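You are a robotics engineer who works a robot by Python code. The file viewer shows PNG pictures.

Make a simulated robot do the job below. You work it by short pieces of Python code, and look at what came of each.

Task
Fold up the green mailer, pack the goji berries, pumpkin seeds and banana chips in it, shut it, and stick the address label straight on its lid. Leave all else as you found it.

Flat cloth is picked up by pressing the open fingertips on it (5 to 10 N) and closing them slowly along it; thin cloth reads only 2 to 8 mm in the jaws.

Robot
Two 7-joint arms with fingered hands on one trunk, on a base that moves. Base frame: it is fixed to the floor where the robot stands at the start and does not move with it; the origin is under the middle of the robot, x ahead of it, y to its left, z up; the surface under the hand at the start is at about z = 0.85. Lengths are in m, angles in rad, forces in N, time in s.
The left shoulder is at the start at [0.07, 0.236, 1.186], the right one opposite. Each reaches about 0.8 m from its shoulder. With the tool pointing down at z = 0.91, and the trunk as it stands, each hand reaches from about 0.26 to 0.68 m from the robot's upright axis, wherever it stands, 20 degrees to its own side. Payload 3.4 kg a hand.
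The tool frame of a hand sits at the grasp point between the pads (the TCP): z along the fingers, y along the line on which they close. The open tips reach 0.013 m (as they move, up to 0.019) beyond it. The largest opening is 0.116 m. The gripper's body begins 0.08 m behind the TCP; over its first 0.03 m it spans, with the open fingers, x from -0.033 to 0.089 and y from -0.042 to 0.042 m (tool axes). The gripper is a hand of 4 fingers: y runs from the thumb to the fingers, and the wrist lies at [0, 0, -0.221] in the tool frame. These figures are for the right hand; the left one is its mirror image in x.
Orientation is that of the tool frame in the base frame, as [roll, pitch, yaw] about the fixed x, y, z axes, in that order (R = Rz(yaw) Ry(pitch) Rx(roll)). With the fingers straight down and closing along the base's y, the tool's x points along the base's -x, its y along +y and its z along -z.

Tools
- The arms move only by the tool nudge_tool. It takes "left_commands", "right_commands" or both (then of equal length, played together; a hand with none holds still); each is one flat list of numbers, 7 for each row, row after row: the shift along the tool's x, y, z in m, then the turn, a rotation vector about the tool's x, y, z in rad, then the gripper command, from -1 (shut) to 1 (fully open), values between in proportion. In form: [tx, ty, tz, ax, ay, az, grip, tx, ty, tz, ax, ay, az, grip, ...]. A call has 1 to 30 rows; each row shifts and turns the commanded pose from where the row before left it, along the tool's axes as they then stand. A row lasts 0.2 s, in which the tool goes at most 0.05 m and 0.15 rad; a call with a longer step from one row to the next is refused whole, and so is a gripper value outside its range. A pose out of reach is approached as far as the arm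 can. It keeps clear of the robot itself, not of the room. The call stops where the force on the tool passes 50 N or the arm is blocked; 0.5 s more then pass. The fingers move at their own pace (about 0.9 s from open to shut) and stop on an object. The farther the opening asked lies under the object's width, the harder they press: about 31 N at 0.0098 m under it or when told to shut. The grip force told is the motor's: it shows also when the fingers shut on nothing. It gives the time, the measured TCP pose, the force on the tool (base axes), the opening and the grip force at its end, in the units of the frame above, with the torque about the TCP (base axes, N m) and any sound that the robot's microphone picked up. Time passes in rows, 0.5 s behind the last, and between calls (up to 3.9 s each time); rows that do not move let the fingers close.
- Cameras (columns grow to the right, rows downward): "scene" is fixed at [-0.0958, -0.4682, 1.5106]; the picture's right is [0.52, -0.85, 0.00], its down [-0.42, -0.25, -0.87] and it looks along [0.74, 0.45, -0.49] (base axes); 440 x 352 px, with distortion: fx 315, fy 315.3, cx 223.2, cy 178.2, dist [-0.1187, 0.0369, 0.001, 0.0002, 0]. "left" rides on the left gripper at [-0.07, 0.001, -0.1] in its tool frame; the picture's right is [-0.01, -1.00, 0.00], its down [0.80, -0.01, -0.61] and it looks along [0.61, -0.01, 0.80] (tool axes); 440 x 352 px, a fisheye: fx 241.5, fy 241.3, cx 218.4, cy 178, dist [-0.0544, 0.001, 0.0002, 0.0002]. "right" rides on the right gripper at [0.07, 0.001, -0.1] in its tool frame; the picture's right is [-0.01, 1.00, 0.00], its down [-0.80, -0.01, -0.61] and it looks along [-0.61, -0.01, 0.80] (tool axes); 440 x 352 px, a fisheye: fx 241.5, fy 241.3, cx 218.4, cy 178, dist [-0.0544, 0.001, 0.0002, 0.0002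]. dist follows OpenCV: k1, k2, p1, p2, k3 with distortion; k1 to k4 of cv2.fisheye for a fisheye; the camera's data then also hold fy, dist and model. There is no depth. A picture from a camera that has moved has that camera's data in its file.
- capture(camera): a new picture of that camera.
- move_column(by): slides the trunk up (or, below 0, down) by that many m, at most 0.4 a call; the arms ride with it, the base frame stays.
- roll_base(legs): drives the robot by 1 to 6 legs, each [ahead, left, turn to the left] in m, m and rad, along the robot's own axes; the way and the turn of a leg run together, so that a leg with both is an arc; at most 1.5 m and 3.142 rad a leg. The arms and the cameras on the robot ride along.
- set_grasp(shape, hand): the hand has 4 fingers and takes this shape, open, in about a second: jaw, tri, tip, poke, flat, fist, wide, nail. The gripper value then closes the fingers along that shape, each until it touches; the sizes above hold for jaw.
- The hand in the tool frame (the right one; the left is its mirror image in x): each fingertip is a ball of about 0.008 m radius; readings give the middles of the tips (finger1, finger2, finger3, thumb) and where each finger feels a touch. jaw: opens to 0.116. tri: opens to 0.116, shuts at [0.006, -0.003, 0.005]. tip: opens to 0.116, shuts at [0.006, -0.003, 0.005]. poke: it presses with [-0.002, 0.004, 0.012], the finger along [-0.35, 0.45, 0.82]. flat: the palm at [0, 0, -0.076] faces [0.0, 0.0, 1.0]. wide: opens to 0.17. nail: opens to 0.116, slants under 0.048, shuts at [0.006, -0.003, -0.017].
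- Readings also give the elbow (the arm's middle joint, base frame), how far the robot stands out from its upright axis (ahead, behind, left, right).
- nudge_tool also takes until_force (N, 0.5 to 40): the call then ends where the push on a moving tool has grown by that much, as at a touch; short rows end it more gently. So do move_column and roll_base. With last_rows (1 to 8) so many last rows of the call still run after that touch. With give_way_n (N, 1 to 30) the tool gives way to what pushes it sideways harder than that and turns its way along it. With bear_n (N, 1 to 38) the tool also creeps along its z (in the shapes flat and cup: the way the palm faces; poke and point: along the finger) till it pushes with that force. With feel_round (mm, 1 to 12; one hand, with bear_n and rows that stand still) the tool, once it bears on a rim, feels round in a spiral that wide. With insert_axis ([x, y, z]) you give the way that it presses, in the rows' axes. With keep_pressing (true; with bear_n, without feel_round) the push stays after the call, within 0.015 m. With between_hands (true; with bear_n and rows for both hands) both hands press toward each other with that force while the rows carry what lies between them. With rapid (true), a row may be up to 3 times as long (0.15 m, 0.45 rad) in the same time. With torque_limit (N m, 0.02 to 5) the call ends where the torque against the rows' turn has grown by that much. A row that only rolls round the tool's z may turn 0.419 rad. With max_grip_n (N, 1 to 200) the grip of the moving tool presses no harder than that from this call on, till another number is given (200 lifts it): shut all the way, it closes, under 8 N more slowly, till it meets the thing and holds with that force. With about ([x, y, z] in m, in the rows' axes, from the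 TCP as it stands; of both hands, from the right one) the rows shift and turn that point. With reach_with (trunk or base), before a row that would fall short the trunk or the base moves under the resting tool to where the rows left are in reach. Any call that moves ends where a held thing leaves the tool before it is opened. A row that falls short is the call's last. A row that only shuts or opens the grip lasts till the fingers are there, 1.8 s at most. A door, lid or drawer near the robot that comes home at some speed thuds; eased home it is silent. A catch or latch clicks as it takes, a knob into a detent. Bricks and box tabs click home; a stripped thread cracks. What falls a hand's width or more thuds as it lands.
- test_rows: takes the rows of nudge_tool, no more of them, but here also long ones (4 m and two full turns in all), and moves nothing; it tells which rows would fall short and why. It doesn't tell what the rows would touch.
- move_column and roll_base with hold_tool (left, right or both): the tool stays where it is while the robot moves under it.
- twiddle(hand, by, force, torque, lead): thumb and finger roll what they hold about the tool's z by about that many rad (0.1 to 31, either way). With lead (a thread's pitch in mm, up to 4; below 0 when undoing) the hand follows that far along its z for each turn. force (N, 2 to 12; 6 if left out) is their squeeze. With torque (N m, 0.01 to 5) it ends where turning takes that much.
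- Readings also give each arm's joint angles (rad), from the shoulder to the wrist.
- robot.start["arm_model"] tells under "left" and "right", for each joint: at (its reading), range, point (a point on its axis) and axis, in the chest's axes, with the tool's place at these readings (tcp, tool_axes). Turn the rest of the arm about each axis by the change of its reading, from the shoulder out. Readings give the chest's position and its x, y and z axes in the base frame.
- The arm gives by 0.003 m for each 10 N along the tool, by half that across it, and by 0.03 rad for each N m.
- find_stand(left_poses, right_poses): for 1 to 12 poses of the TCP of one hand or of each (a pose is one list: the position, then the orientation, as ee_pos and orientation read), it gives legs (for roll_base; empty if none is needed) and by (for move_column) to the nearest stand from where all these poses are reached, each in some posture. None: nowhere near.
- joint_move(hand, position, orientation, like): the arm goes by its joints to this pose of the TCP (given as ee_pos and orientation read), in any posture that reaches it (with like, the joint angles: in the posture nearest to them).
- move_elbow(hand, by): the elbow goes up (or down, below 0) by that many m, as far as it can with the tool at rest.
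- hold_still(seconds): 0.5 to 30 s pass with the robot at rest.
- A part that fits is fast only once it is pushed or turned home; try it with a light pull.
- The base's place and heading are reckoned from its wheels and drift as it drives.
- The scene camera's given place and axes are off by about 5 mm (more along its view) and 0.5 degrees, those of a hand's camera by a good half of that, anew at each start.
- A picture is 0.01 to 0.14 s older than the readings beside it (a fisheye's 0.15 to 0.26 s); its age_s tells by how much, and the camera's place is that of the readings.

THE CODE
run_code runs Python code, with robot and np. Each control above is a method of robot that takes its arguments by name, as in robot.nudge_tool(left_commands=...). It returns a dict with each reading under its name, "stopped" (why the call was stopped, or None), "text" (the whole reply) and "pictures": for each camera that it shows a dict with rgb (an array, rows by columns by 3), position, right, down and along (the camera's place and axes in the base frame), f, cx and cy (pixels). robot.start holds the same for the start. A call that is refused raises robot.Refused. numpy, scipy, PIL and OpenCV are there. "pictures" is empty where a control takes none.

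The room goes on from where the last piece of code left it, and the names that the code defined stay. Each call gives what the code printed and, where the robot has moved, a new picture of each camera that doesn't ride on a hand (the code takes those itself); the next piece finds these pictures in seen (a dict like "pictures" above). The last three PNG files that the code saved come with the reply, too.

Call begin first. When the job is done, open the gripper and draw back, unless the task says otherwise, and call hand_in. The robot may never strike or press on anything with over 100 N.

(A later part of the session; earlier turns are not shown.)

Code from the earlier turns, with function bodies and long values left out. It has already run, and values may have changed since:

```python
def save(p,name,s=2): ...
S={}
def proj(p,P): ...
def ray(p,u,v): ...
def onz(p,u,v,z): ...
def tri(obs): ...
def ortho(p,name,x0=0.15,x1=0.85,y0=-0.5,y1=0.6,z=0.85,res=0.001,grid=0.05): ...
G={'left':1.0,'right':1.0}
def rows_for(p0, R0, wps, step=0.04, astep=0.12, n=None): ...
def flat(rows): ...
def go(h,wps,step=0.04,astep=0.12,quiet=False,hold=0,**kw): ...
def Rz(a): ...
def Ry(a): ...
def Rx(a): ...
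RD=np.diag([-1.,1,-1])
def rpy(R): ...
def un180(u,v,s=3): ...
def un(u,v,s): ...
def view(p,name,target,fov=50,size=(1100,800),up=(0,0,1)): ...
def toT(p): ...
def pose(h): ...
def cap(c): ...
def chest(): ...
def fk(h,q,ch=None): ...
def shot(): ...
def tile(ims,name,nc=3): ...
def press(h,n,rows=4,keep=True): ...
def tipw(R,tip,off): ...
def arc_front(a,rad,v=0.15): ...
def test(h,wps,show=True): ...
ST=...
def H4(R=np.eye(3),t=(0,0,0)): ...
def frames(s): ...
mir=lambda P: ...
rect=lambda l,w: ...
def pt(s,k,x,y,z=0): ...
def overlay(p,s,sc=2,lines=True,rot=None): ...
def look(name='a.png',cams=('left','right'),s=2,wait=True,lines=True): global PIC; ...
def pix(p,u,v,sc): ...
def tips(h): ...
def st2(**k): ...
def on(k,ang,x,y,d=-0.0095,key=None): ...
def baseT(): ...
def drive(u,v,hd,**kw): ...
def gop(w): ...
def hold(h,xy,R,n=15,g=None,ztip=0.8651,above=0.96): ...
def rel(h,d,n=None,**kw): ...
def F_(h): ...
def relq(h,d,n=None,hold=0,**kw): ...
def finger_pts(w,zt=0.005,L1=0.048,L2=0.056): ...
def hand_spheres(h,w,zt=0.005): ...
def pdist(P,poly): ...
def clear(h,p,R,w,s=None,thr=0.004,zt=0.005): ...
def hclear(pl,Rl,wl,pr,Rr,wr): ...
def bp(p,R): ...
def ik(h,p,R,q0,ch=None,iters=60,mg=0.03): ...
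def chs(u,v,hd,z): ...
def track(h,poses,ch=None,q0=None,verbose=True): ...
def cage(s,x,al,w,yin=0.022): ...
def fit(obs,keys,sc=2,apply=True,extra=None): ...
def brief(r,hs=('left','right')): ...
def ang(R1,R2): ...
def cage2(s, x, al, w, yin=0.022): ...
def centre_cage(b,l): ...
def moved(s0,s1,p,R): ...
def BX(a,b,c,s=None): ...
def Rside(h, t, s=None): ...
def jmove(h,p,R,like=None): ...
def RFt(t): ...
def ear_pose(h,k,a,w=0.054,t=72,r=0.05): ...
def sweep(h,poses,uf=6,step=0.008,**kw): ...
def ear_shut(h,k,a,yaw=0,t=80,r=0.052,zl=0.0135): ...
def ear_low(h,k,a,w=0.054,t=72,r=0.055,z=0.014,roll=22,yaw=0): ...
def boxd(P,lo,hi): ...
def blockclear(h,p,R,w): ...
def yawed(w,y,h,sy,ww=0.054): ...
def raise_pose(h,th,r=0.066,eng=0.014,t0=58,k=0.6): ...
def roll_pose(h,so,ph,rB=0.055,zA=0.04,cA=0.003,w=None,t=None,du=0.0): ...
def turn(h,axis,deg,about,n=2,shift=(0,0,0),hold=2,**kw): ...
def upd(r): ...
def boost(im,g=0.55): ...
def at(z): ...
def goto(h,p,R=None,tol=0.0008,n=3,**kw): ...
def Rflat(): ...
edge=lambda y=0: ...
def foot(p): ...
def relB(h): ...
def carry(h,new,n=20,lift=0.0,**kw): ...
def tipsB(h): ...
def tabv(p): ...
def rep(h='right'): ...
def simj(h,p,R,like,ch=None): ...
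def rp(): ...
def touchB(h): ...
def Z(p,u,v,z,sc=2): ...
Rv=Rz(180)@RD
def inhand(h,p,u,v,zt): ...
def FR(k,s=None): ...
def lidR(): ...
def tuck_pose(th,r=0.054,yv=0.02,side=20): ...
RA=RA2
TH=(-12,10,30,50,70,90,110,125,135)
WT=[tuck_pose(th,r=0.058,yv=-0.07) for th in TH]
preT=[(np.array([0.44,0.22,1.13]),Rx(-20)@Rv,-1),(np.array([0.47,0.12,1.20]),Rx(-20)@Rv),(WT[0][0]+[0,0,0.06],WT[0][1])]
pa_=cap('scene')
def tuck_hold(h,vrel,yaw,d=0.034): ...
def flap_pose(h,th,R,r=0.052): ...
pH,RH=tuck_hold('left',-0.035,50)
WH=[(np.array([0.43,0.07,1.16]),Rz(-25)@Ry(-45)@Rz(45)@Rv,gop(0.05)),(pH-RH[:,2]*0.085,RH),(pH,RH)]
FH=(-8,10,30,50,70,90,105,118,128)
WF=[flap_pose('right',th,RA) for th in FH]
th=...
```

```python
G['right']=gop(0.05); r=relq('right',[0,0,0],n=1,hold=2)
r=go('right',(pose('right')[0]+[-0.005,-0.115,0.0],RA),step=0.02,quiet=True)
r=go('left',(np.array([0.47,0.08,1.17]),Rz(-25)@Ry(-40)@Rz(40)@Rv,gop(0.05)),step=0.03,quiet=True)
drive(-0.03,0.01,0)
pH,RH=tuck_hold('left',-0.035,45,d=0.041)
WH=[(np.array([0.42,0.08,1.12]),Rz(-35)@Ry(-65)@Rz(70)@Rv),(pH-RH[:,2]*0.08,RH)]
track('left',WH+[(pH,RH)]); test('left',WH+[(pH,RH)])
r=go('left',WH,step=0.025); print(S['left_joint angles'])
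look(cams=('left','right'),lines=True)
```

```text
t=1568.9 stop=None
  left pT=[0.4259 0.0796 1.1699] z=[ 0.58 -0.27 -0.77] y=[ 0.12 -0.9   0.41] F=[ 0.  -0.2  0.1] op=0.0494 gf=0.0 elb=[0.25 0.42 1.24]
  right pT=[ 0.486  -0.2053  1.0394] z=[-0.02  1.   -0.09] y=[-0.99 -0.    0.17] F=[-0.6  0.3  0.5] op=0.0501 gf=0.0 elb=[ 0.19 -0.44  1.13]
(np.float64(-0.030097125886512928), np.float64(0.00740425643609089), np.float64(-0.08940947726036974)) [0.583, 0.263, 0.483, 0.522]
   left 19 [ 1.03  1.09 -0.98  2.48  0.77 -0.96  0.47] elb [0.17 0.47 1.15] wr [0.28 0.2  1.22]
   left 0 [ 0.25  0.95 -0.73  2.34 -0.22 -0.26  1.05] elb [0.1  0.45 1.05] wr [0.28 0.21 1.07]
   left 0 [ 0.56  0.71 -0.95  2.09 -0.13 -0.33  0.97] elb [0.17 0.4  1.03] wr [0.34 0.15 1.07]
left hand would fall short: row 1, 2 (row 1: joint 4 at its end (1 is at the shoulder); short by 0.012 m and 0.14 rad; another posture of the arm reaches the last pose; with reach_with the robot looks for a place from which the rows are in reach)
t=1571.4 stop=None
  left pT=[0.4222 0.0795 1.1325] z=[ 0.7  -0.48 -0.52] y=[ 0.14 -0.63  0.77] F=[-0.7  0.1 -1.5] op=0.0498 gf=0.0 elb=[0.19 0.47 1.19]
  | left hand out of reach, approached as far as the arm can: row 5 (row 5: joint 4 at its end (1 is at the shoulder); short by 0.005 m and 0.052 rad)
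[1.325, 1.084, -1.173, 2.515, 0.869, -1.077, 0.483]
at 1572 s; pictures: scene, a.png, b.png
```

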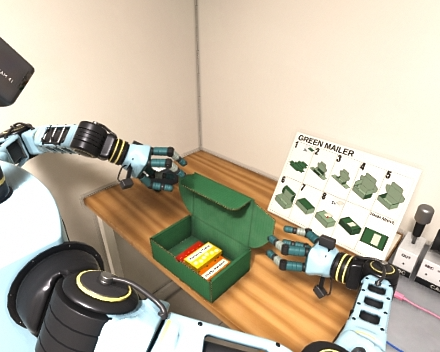

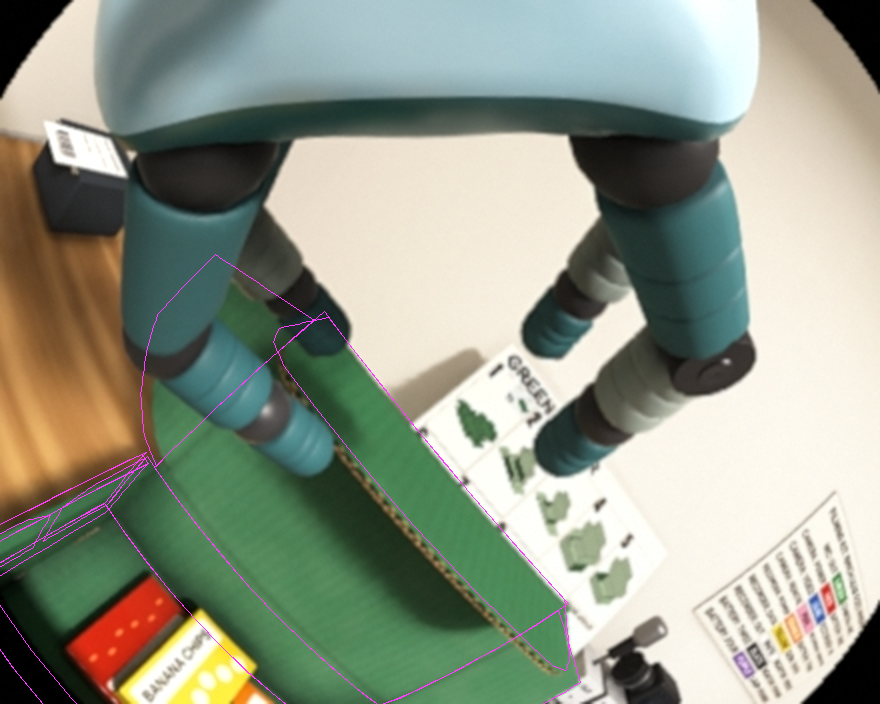

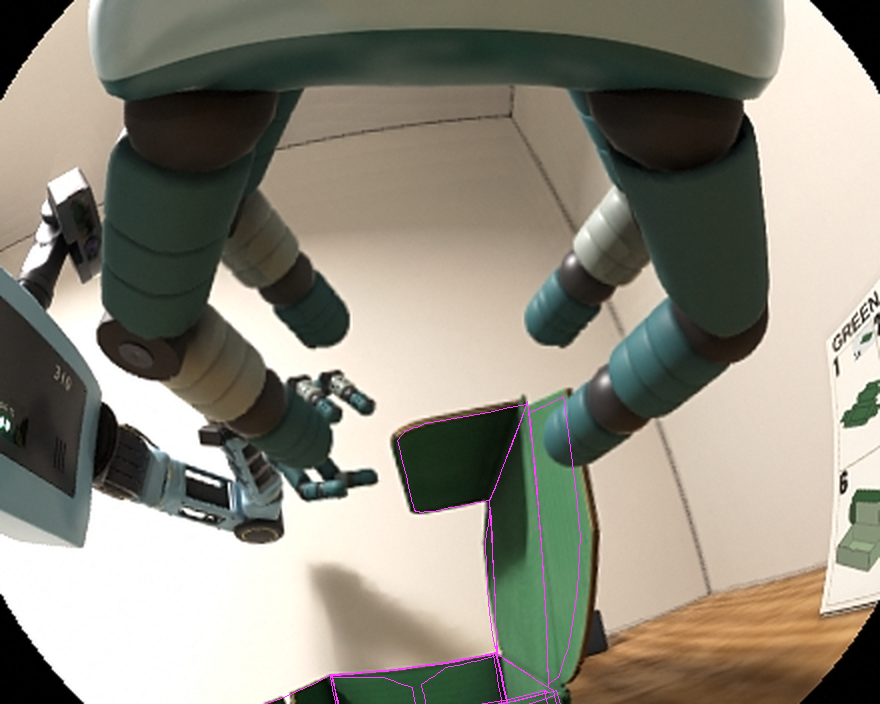

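```python
p,R=pose('left')
WH=[(np.array([0.425,0.03,1.085]),R),(pH-RH[:,2]*0.085+[-0.003,-0.01,0],RH)]
print([clear('left',w[0],w[1],0.05,thr=0.01) for w in WH]); test('left',WH+[(pH,RH)])
r=go('left',WH,step=0.02)
if np.linalg.norm(pose('left')[0]-WH[-1][0])<0.01:
    r=goto('left',pH,RH,step=0.012); brief(r,('left',))
look(cams=('left','right'),lines=True)
```

```text
[{}, {}]
every row is in reach
t=1574.6 stop=None
  left pT=[0.4299 0.0462 1.0766] z=[ 0.71 -0.71  0.01] y=[-0.02 -0.01  1.  ] F=[ 0.3 -0.3 -1.1] op=0.0499 gf=0.2 elb=[0.12 0.47 1.07]
t=1577.7 stop=None
  left pT=[ 0.4943 -0.0057  1.0758] z=[ 0.71 -0.71  0.01] y=[-0.01  0.    1.  ] F=[-0.6 -0.3 -0.3] op=0.0499 gf=0.0 elb=[0.19 0.42 1.06]
at 1578 s; pictures: scene, a.png, b.png
```

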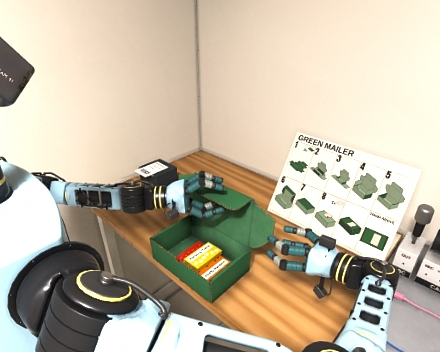

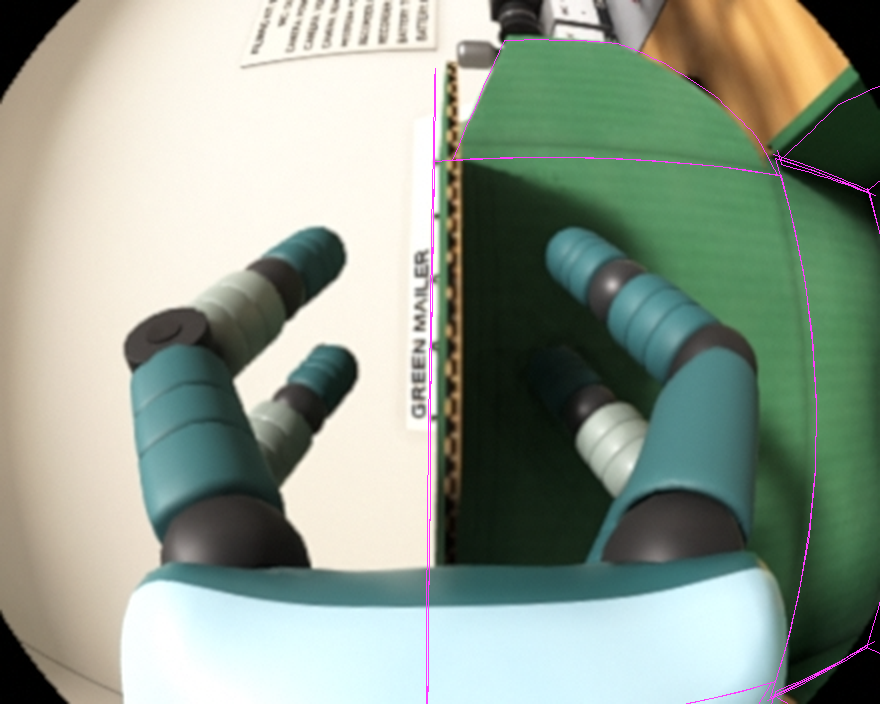

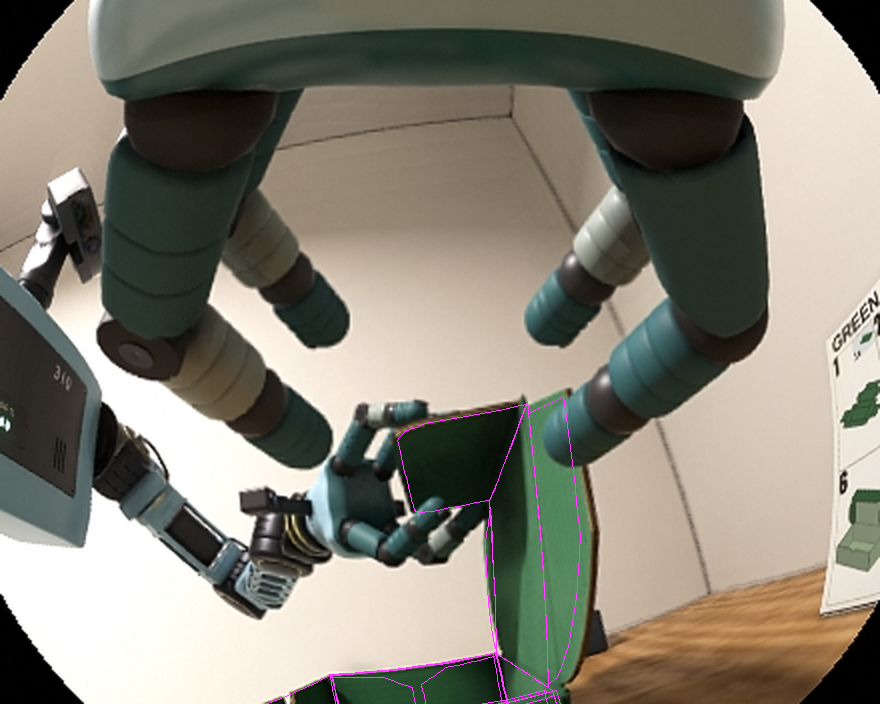

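```python
r=upd(robot.nudge_tool(left_commands=[0,0,0,0,0,0,-1]*5,max_grip_n=200)); G['left']=-1; brief(r,('left',))
FH=(-20,10,30,50,70,90,105,118,128)
WF=[flap_pose('right',th,RA) for th in FH]
r=go('right',[(WF[0][0]+[0,-0.05,0],RA,1),(WF[0][0],RA)],step=0.015,hold=1)
for th,w in list(zip(FH,WF))[1:]:
    r=go('right',[(w[0],RA)],step=0.007,quiet=True); print(th,relB('right'),F_('right').round(1),F_('left').round(1),S['right_opening'],r['stopped'])
    if np.linalg.norm(F_('right'))>14 or r['stopped']: break
ST.update(dR=th)
look(cams=('left','right','scene'),lines=True)
```

```text
t=1581.6 stop=None
  left pT=[ 0.4952 -0.007   1.0758] z=[ 0.71 -0.71  0.02] y=[-0.02  0.    1.  ] F=[ 0.  -1.5  2.7] op=0.0022 gf=31.0 elb=[0.18 0.42 1.05]
  | left_touch: [[-0.0189, 0.0009, 0.0032], [0.0187, 0.0006, 0.0045], [0.0186, -0.0016, 0.0021], [-0.0184, -0.0023, 0.0031]]
t=1583.5 stop=None
  right pT=[ 0.4906 -0.1313  1.0278] z=[-0.02  1.   -0.09] y=[-0.98 -0.01  0.17] F=[0.3 0.3 0.7] op=0.1152 gf=0.0 elb=[ 0.21 -0.42  1.12]
10 [ 0.0274 -0.1681  0.1831] [1.3 0.9 0.1] [-1.2 -0.8  2.9] 0.1159 None
30 [ 0.0087 -0.1641  0.1833] [ 3.1 -0.6 -1.1] [-1.6  0.5  2.1] 0.1159 None
50 [-0.008  -0.1546  0.1892] [ 1.6 -1.3 -0.7] [-2.8  1.5  1.5] 0.115 None
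70 [-0.0168 -0.1414  0.1899] [ 3.6 -1.9 -1.7] [-1.1  1.2  1. ] 0.1148 None
90 [-0.0255 -0.1232  0.1912] [ 0.6 -2.9 -0.4] [-0.6  2.3  2. ] 0.1149 None
105 [-0.0272 -0.1097  0.1907] [-1.4 -1.9  1. ] [-0.8  2.4  1.1] 0.1148 None
118 [-0.0228 -0.0981  0.1915] [-0.1 -2.6 -0.7] [-0.5  2.5  1. ] 0.1149 None
128 [-0.02   -0.0889  0.1898] [-1.6 -3.4  1.3] [0.1 2.4 2. ] 0.1149 None
at 1594 s; pictures: scene, a.png, b.png, c.png
```

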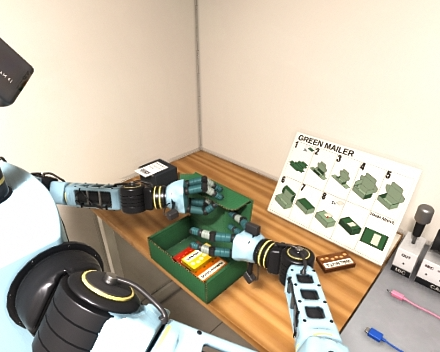

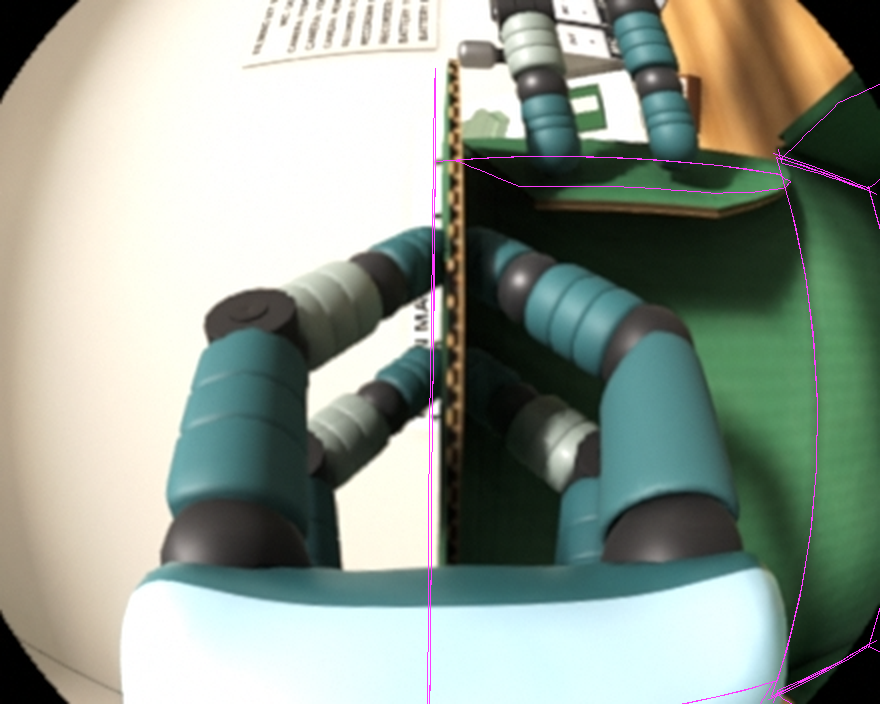

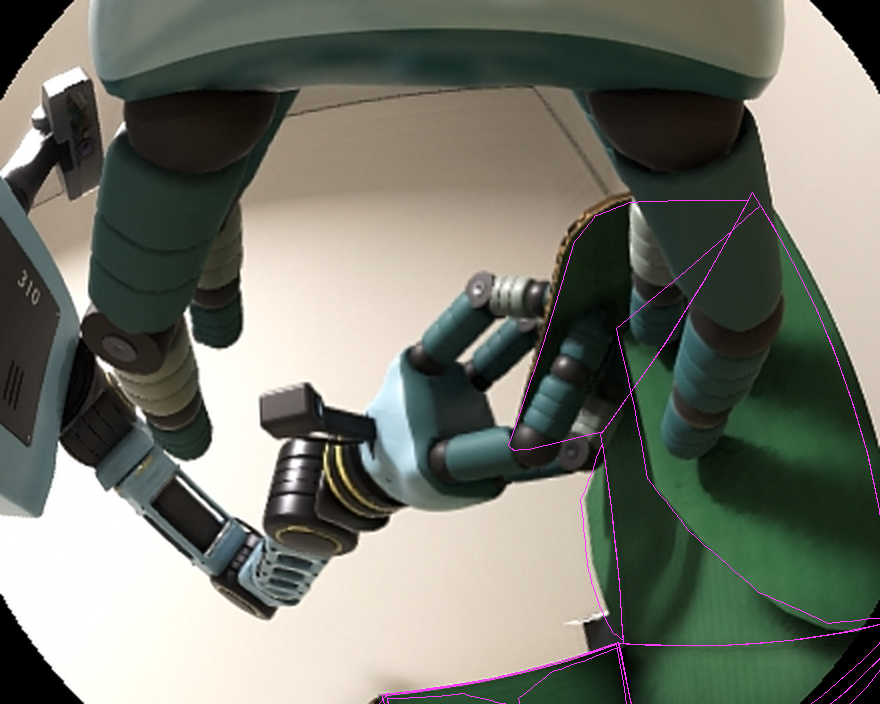

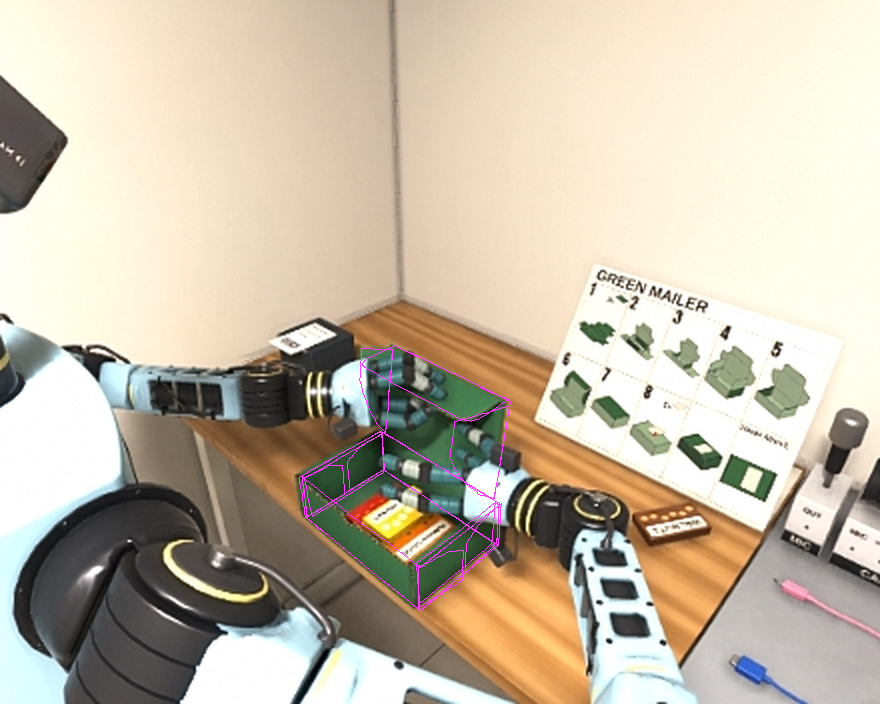

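```python
r=go('right',[(WF[6][0],RA),(WF[5][0],RA),(WF[5][0]+[0.0,-0.05,0],RA)],step=0.012,quiet=True)
r=go('right',(np.array([0.46,-0.17,1.04]),RA),step=0.02,quiet=True)
ST.update(dR=95); upd(robot.hold_still(seconds=4))
look(cams=('left','right','scene'),lines=False)
```

```text
at 1602 s; pictures: scene, a.png, b.png, c.png
```

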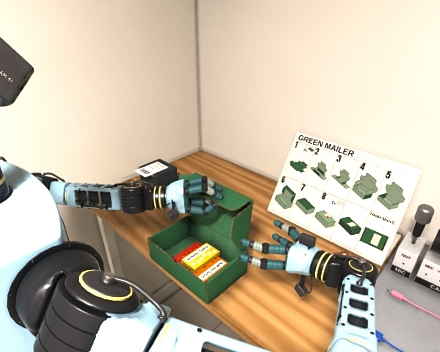

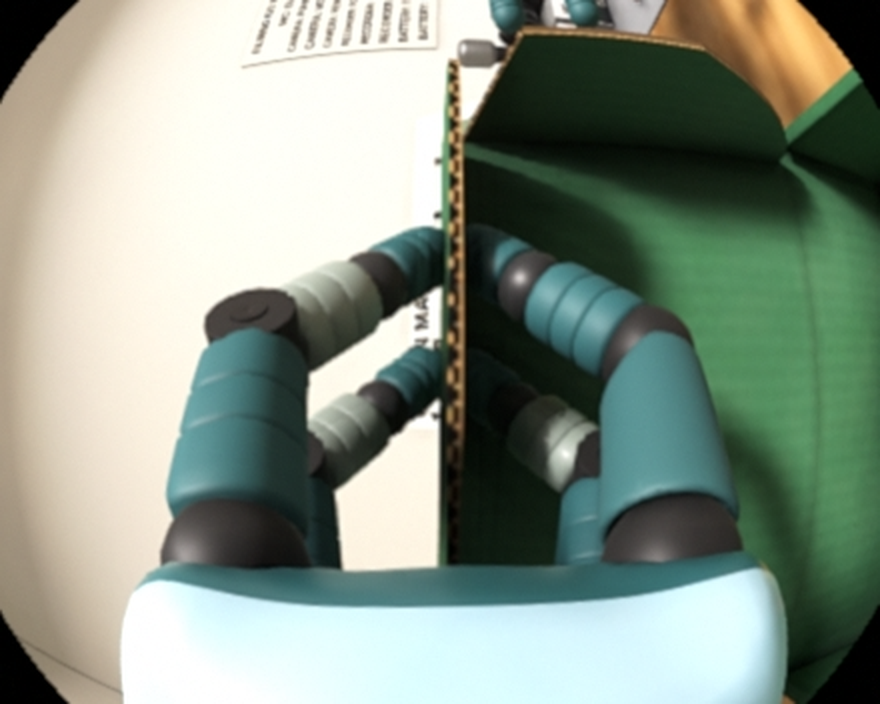

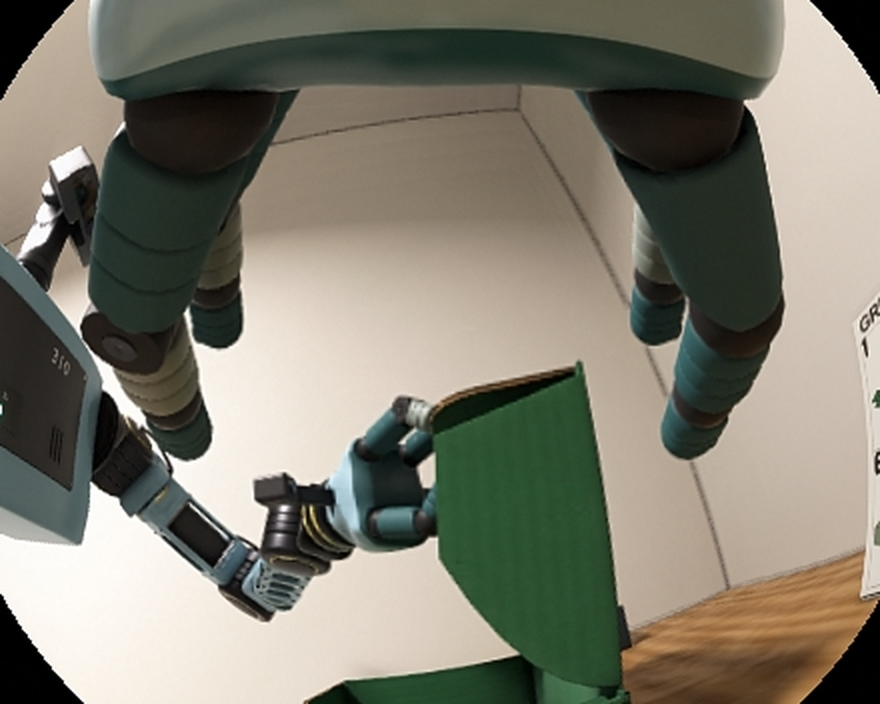

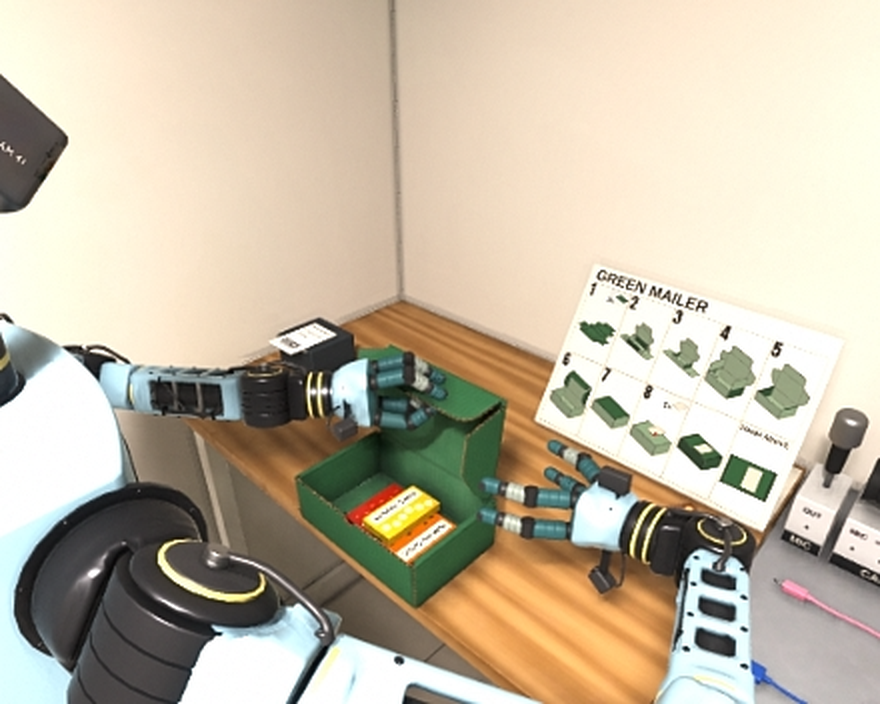

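```python
pl_,pr_=PIC['left'],PIC['right']
obs=[(pl_,'dR',0.068,0.119,519,33),(pl_,'dR',0.068,0.066,703,48),(pl_,'dR',0,0.143,468,142),(pl_,'dR',0,0.002,786,152),(pr_,'dR',0.068,0.119,435,433),(pr_,'dR',0.068,0.066,441,560),(pr_,'L',0.15,-0.109,580,364),(pr_,'dR',0,0.002,618,686),(pr_,'sL',0.0775,-0.074,522,656)]
fit(obs,['u','v','yaw','L','dR'],2)
look(cams=('left','right','scene'),lines=True,wait=False)
```

```text
{'u': 0.4334, 'v': 0.021, 'yaw': -0.1225, 'L': -8.9358, 'dR': 98.7192} [-2.9  0.4  0.5 -0.  -6.1 -1.3 -2.6  2.4 -0.2 -1.2  1.3  3.2  1.   2.6  1.3  1.5  0.9  1.6]
at 1602 s; pictures: a.png, b.png, c.png
```

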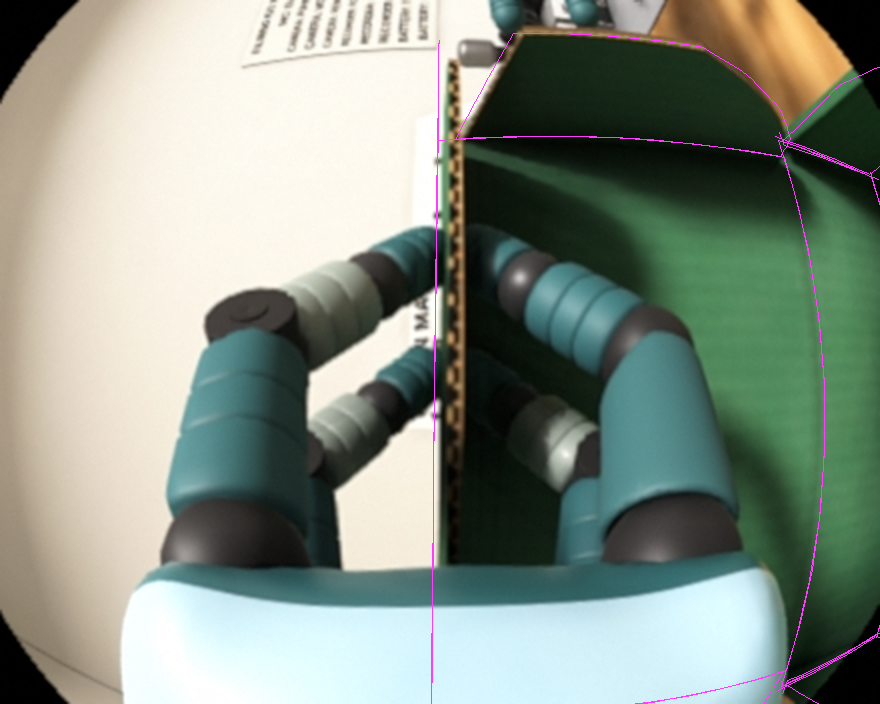

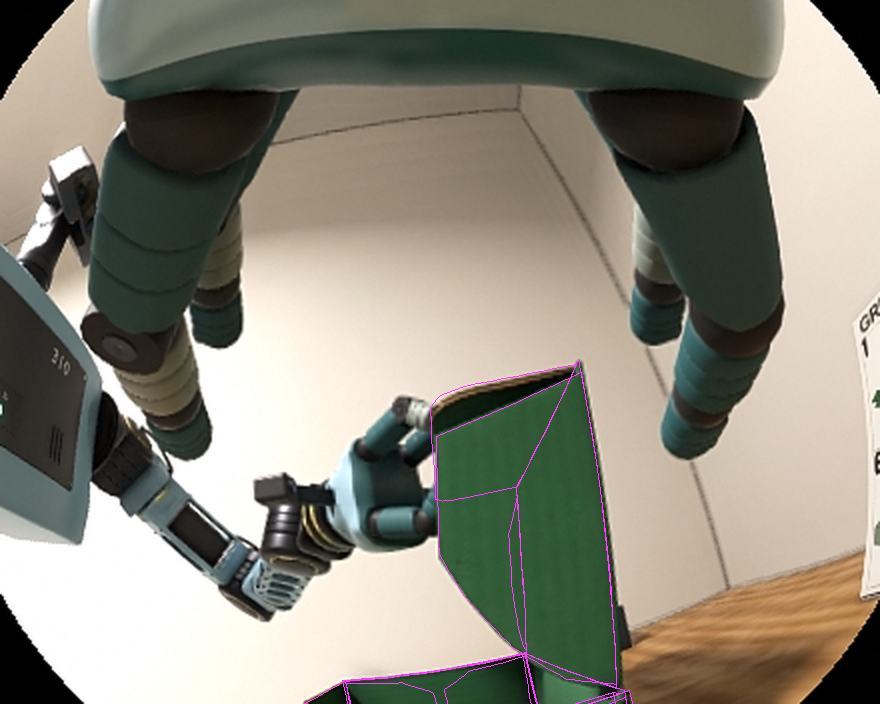

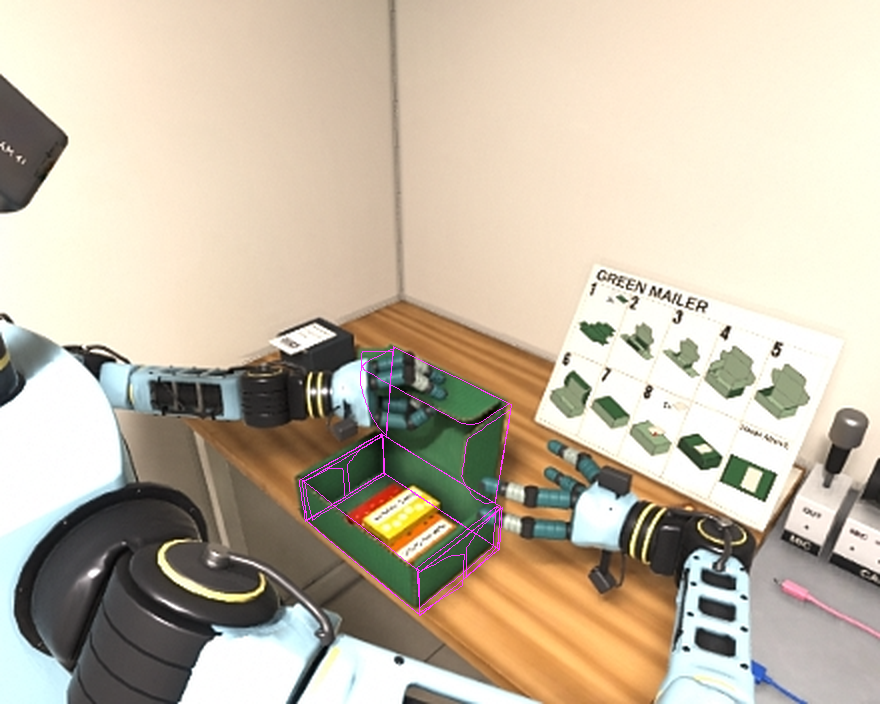

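```python
G['left']=gop(0.05); r=relq('left',[0,0,0],n=1,hold=2)
p,R=pose('left'); r=go('left',(p-R[:,2]*0.09,R),step=0.015,quiet=True)
RB=lidR()@Rx(-85)@Rz(-90)@Rv; print(RB.round(2))
FH=(-20,10,30,50,70,90,105,116,123)
WF=[flap_pose('left',th,RB) for th in FH]
WL=[(np.array([0.43,0.17,1.07]),Rz(-20)@R),(np.array([0.45,0.26,1.04]),RB),(WF[0][0]+[0,0.05,0],RB)]
track('left',WL+[(w[0],RB) for w in WF[::2]]); test('left',WL)
pH,RH=tuck_hold('right',0.035,45,d=0.041)
WH=[(np.array([0.43,-0.12,1.07]),Rz(20)@RH),(pH-RH[:,2]*0.09,RH),(pH,RH)]
track('right',WH); test('right',WH); print([clear('right',w[0],w[1],0.05,thr=0.008) for w in WH])
print([hclear(w[0],RB,0.116,pH,RH,0.003) for w in WF])
```

```text
[[ 0.15 -0.99 -0.02]
 [-0.09  0.   -1.  ]
 [ 0.98  0.16 -0.09]]
   left 0 [-0.11  1.08 -0.13  2.03 -0.53  0.68  1.55] elb [0.05 0.48 1.08] wr [0.34 0.37 1.07]
   left 0 [ 0.45  0.77 -0.18  1.26 -0.87  1.69  0.25] elb [0.15 0.43 1.05] wr [0.45 0.48 1.06]
   left 0 [ 0.6   0.66 -0.28  1.1  -0.95  1.68  0.22] elb [0.19 0.41 1.05] wr [0.49 0.45 1.05]
   left 0 [ 0.56  0.61 -0.3   1.23 -0.98  1.56  0.27] elb [0.19 0.39 1.03] wr [0.49 0.4  1.05]
   left 0 [ 0.37  0.71 -0.22  1.48 -0.92  1.5   0.32] elb [0.14 0.42 1.03] wr [0.45 0.41 1.05]
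   left 0 [ 0.25  0.73 -0.19  1.66 -0.92  1.41  0.36] elb [0.12 0.42 1.02] wr [0.42 0.38 1.06]
   left 0 [ 0.24  0.71 -0.22  1.74 -0.96  1.33  0.4 ] elb [0.12 0.42 1.01] wr [0.41 0.35 1.06]
   left 0 [ 0.26  0.68 -0.26  1.74 -0.99  1.3   0.42] elb [0.12 0.41 1.01] wr [0.41 0.34 1.06]
every row is in reach
   right 0 [ 0.79  1.39 -1.23  2.09  0.29  0.5   0.87] elb [ 0.1  -0.49  1.17] wr [ 0.34 -0.32  1.07]
   right 0 [-0.07  0.52 -0.45  2.37  0.54 -0.42 -0.07] elb [ 0.05 -0.35  0.97] wr [ 0.27 -0.17  1.07]
   right 0 [ 0.19  0.27 -0.58  2.07  0.46 -0.48 -0.09] elb [ 0.12 -0.29  0.95] wr [ 0.33 -0.1   1.07]
every row is in reach
[{}, {}, {}]
[0.103, 0.109, 0.1, 0.087, 0.072, 0.055, 0.042, 0.033, 0.027]
at 1605 s; pictures: scene
```

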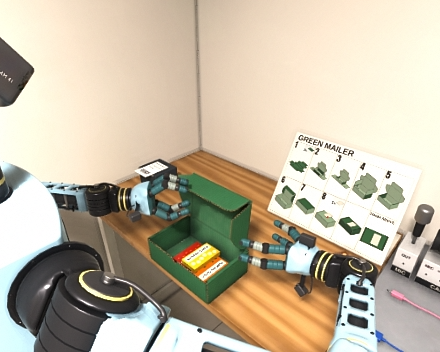

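```python
r=go('left',[WL[0],(WL[1][0],RB,1)],step=0.025)
r=go('right',[(np.array([0.43,-0.17,1.06]),RA,gop(0.05))]+WH[:2],step=0.02)
if np.linalg.norm(pose('right')[0]-WH[1][0])<0.01:
    r=goto('right',pH,RH,step=0.012); brief(r,('right',))
look(cams=('right','left'),lines=True)
```

```text
t=1609.7 stop=None
  left pT=[0.4501 0.2628 1.0386] z=[-0.01 -1.   -0.09] y=[-0.99  0.    0.16] F=[-0.1  0.1  0.8] op=0.1157 gf=0.0 elb=[0.15 0.44 1.05]
t=1614.7 stop=None
  right pT=[ 0.4271 -0.0109  1.0758] z=[0.71 0.71 0.01] y=[-0.01  0.    1.  ] F=[-0.5 -0.   0.4] op=0.0503 gf=0.0 elb=[ 0.06 -0.36  0.97]
t=1619.0 stop=None
  right pT=[0.4901 0.0522 1.0761] z=[0.71 0.71 0.01] y=[-0.02 -0.    1.  ] F=[1.5 0.6 0.5] op=0.0503 gf=0.1 elb=[ 0.12 -0.29  0.96]
at 1619 s; pictures: scene, a.png, b.png
```

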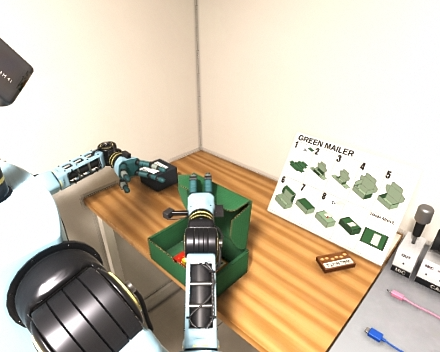

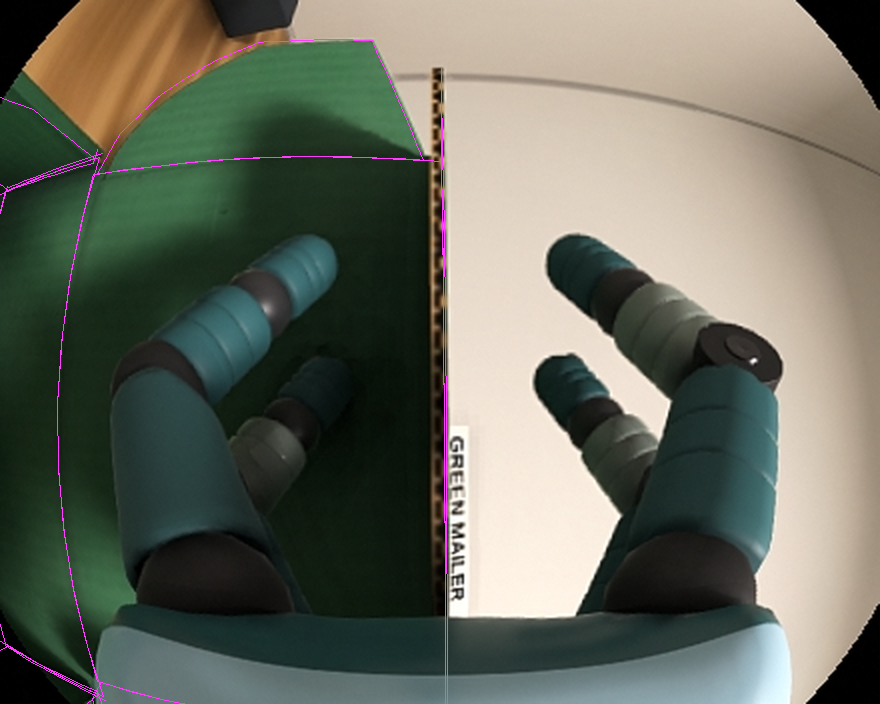

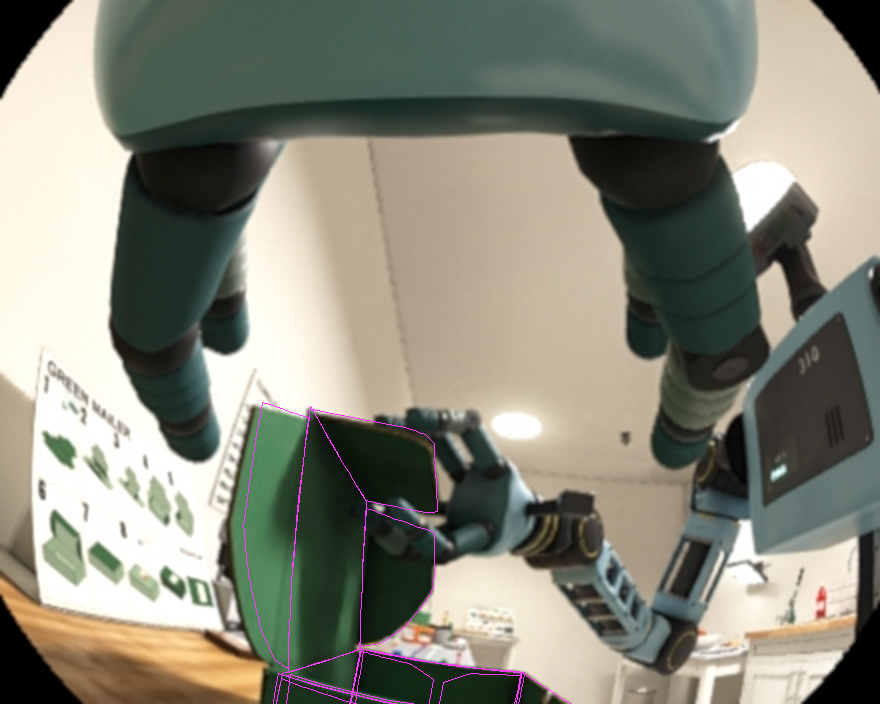

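```python
r=upd(robot.nudge_tool(right_commands=[0,0,0,0,0,0,-1]*5,max_grip_n=200)); G['right']=-1; brief(r,('right',))
r=go('left',[(WF[0][0]+[0.003,0.05,0],RB,1),(WF[0][0]+[0.003,0,0],RB)],step=0.015,hold=1)
for th,w in list(zip(FH,WF))[1:]:
    r=go('left',[(w[0],RB)],step=0.007,quiet=True); print(th,relB('left'),F_('left').round(1),F_('right').round(1),S['left_opening'],r['stopped'])
    if np.linalg.norm(F_('left'))>14 or r['stopped']: break
ST.update(dL=th); upd(robot.hold_still(seconds=1)); overlay(cap('right'),ST,2,True).save('c.png')
r=go('left',[(WF[6][0],RB),(WF[5][0],RB),(WF[5][0]+[0.0,0.05,0],RB),(np.array([0.455,0.22,1.04]),RB)],step=0.012,quiet=True)
ST.update(dL=92); upd(robot.hold_still(seconds=4))
look(cams=('right','left'),lines=False)
```

```text
t=1622.2 stop=None
  right pT=[0.4899 0.0524 1.0768] z=[0.71 0.71 0.01] y=[-0.02 -0.    1.  ] F=[0.5 1.8 1.2] op=0.0011 gf=31.1 elb=[ 0.12 -0.29  0.96]
  | right_touch: [[0.0184, 0.0013, 0.0044], [-0.0189, 0.0007, 0.0035], [-0.0189, -0.0012, 0.0039], [0.0189, -0.002, 0.0032]]
t=1625.1 stop=None
  left pT=[0.4895 0.1775 1.0285] z=[-0.01 -1.   -0.09] y=[-0.99  0.    0.15] F=[ 0.4 -0.3  0.3] op=0.1157 gf=0.0 elb=[0.19 0.4  1.04]
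10 [0.0265 0.1642 0.1832] [ 1.7 -0.9  0. ] [-0.9  0.6  2. ] 0.1154 None
30 [0.0064 0.1642 0.1837] [ 2.8 -0.3 -0.2] [-2.7 -0.6 -0.2] 0.1156 None
50 [-0.0063  0.1557  0.1858] [ 2.5  0.7 -1.2] [-1.9 -0.9  0.5] 0.1157 None
70 [-0.0186  0.14    0.1909] [ 1.8  1.7 -0.7] [-2.1 -2.   0.1] 0.1151 None
90 [-0.0274  0.1252  0.1894] [1.6 3.  0.6] [-1.3 -1.8  1.3] 0.1154 None
105 [-0.026   0.1098  0.1897] [-0.6  2.  -0.3] [ 0.4 -2.5  1.5] 0.1154 None
116 [-0.0226  0.0987  0.1876] [-0.3  1.   0. ] [-0.3 -2.1  0.4] 0.1153 None
123 [-0.0225  0.0958  0.19  ] [-0.4  2.3 -0.8] [-0.4 -2.5  0.4] 0.1155 None
at 1644 s; pictures: scene, c.png, a.png, b.png
```

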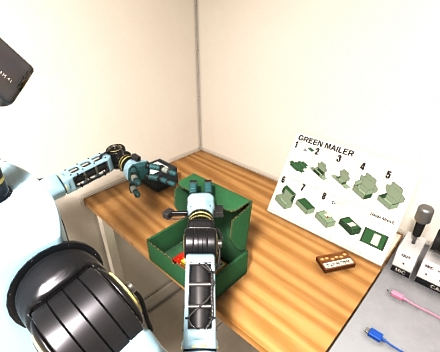

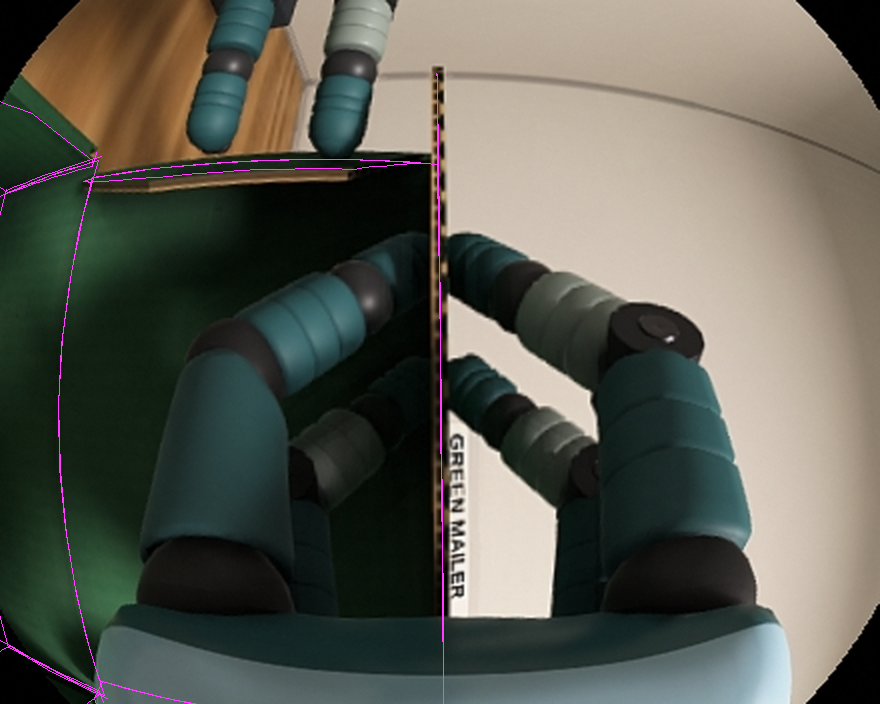

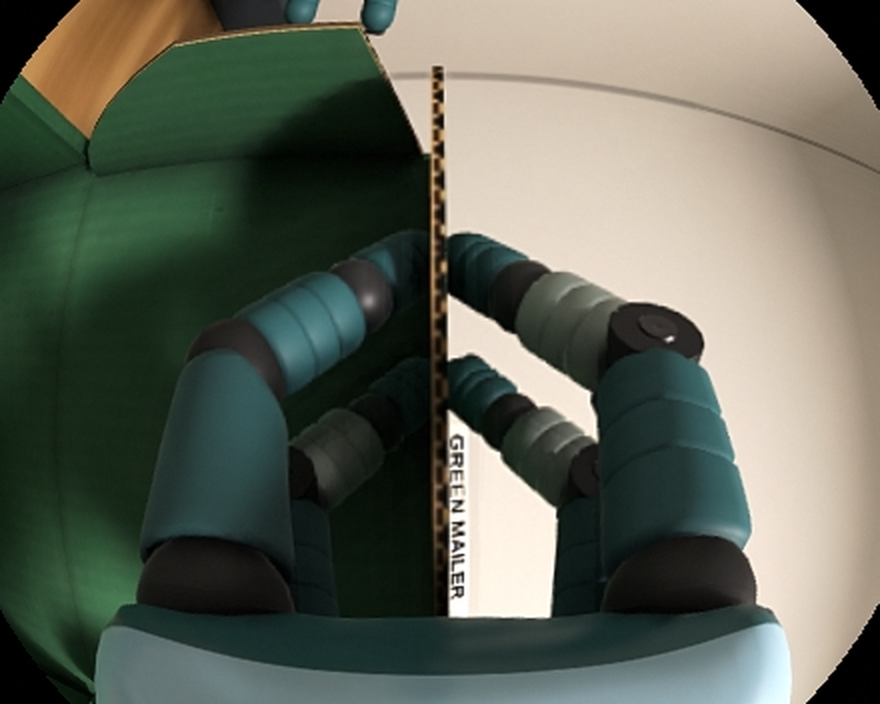

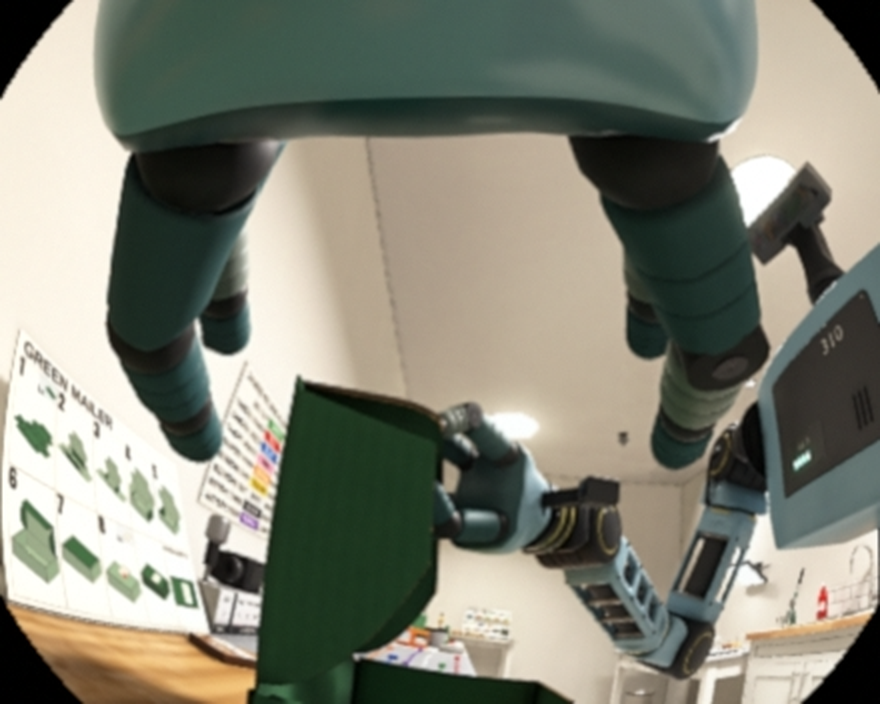

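```python
pr_=PIC['right']
obs=[(pr_,'dL',0.068,-0.119,362,27),(pr_,'dL',0.068,-0.066,175,43),(pr_,'dL',0,-0.143,423,153),(pr_,'dL',0,-0.002,91,174)]
s0=dict(ST); fit(obs,['u','v','L','dL'],2); ST.update(u=(ST['u']+s0['u'])/2,v=(ST['v']+s0['v'])/2,L=s0['L'])
c=pt(ST,'T',0,0,0); pH0,RH0=pose('right')
r=turn('right',[0,1,0],27,c,n=8,hold=2); brief(r,('right',))
overlay(cap('left'),st2(T=73),2,True).save('a.png')
upd(robot.hold_still(seconds=30)); upd(robot.hold_still(seconds=20))
r=turn('right',[0,1,0],-17,c,n=6,hold=2); brief(r,('right',))
G['right']=gop(0.05); r=relq('right',[0,0,0],n=1,hold=3); upd(robot.hold_still(seconds=3))
ST.update(T=86); overlay(cap('left'),ST,2,True).save('b.png')
```

```text
{'u': 0.4301, 'v': 0.0222, 'L': -8.226, 'dL': 90.3323} [-0.1  0.  -0.6 -0.3 -1.3  0.9  0.9 -0.7]
t=1646.4 stop=None
  right pT=[0.492  0.0532 1.0959] z=[ 0.64  0.7  -0.31] y=[ 0.43 -0.    0.9 ] F=[-0.2  0.8 -1.5] op=0.0005 gf=30.7 elb=[ 0.17 -0.26  0.97]
  | right_touch: [[0.0173, 0.0001, 0.0042], [-0.019, 0.0012, 0.0041], [-0.0174, -0.0024, 0.0039], [0.0203, -0.0028, 0.0035]]
t=1698.1 stop=None
  right pT=[0.4904 0.0529 1.0834] z=[ 0.7   0.71 -0.1 ] y=[ 0.15 -0.01  0.99] F=[ 0.7 -0.1 -1.8] op=0.0011 gf=31.1 elb=[ 0.13 -0.28  0.96]
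  | right_touch: [[0.019, 0.0009, 0.0047], [-0.0188, 0.0015, 0.0036], [-0.0185, -0.0018, 0.0034], [0.0187, -0.0024, 0.0034]]
at 1703 s; pictures: scene, a.png, b.png
```

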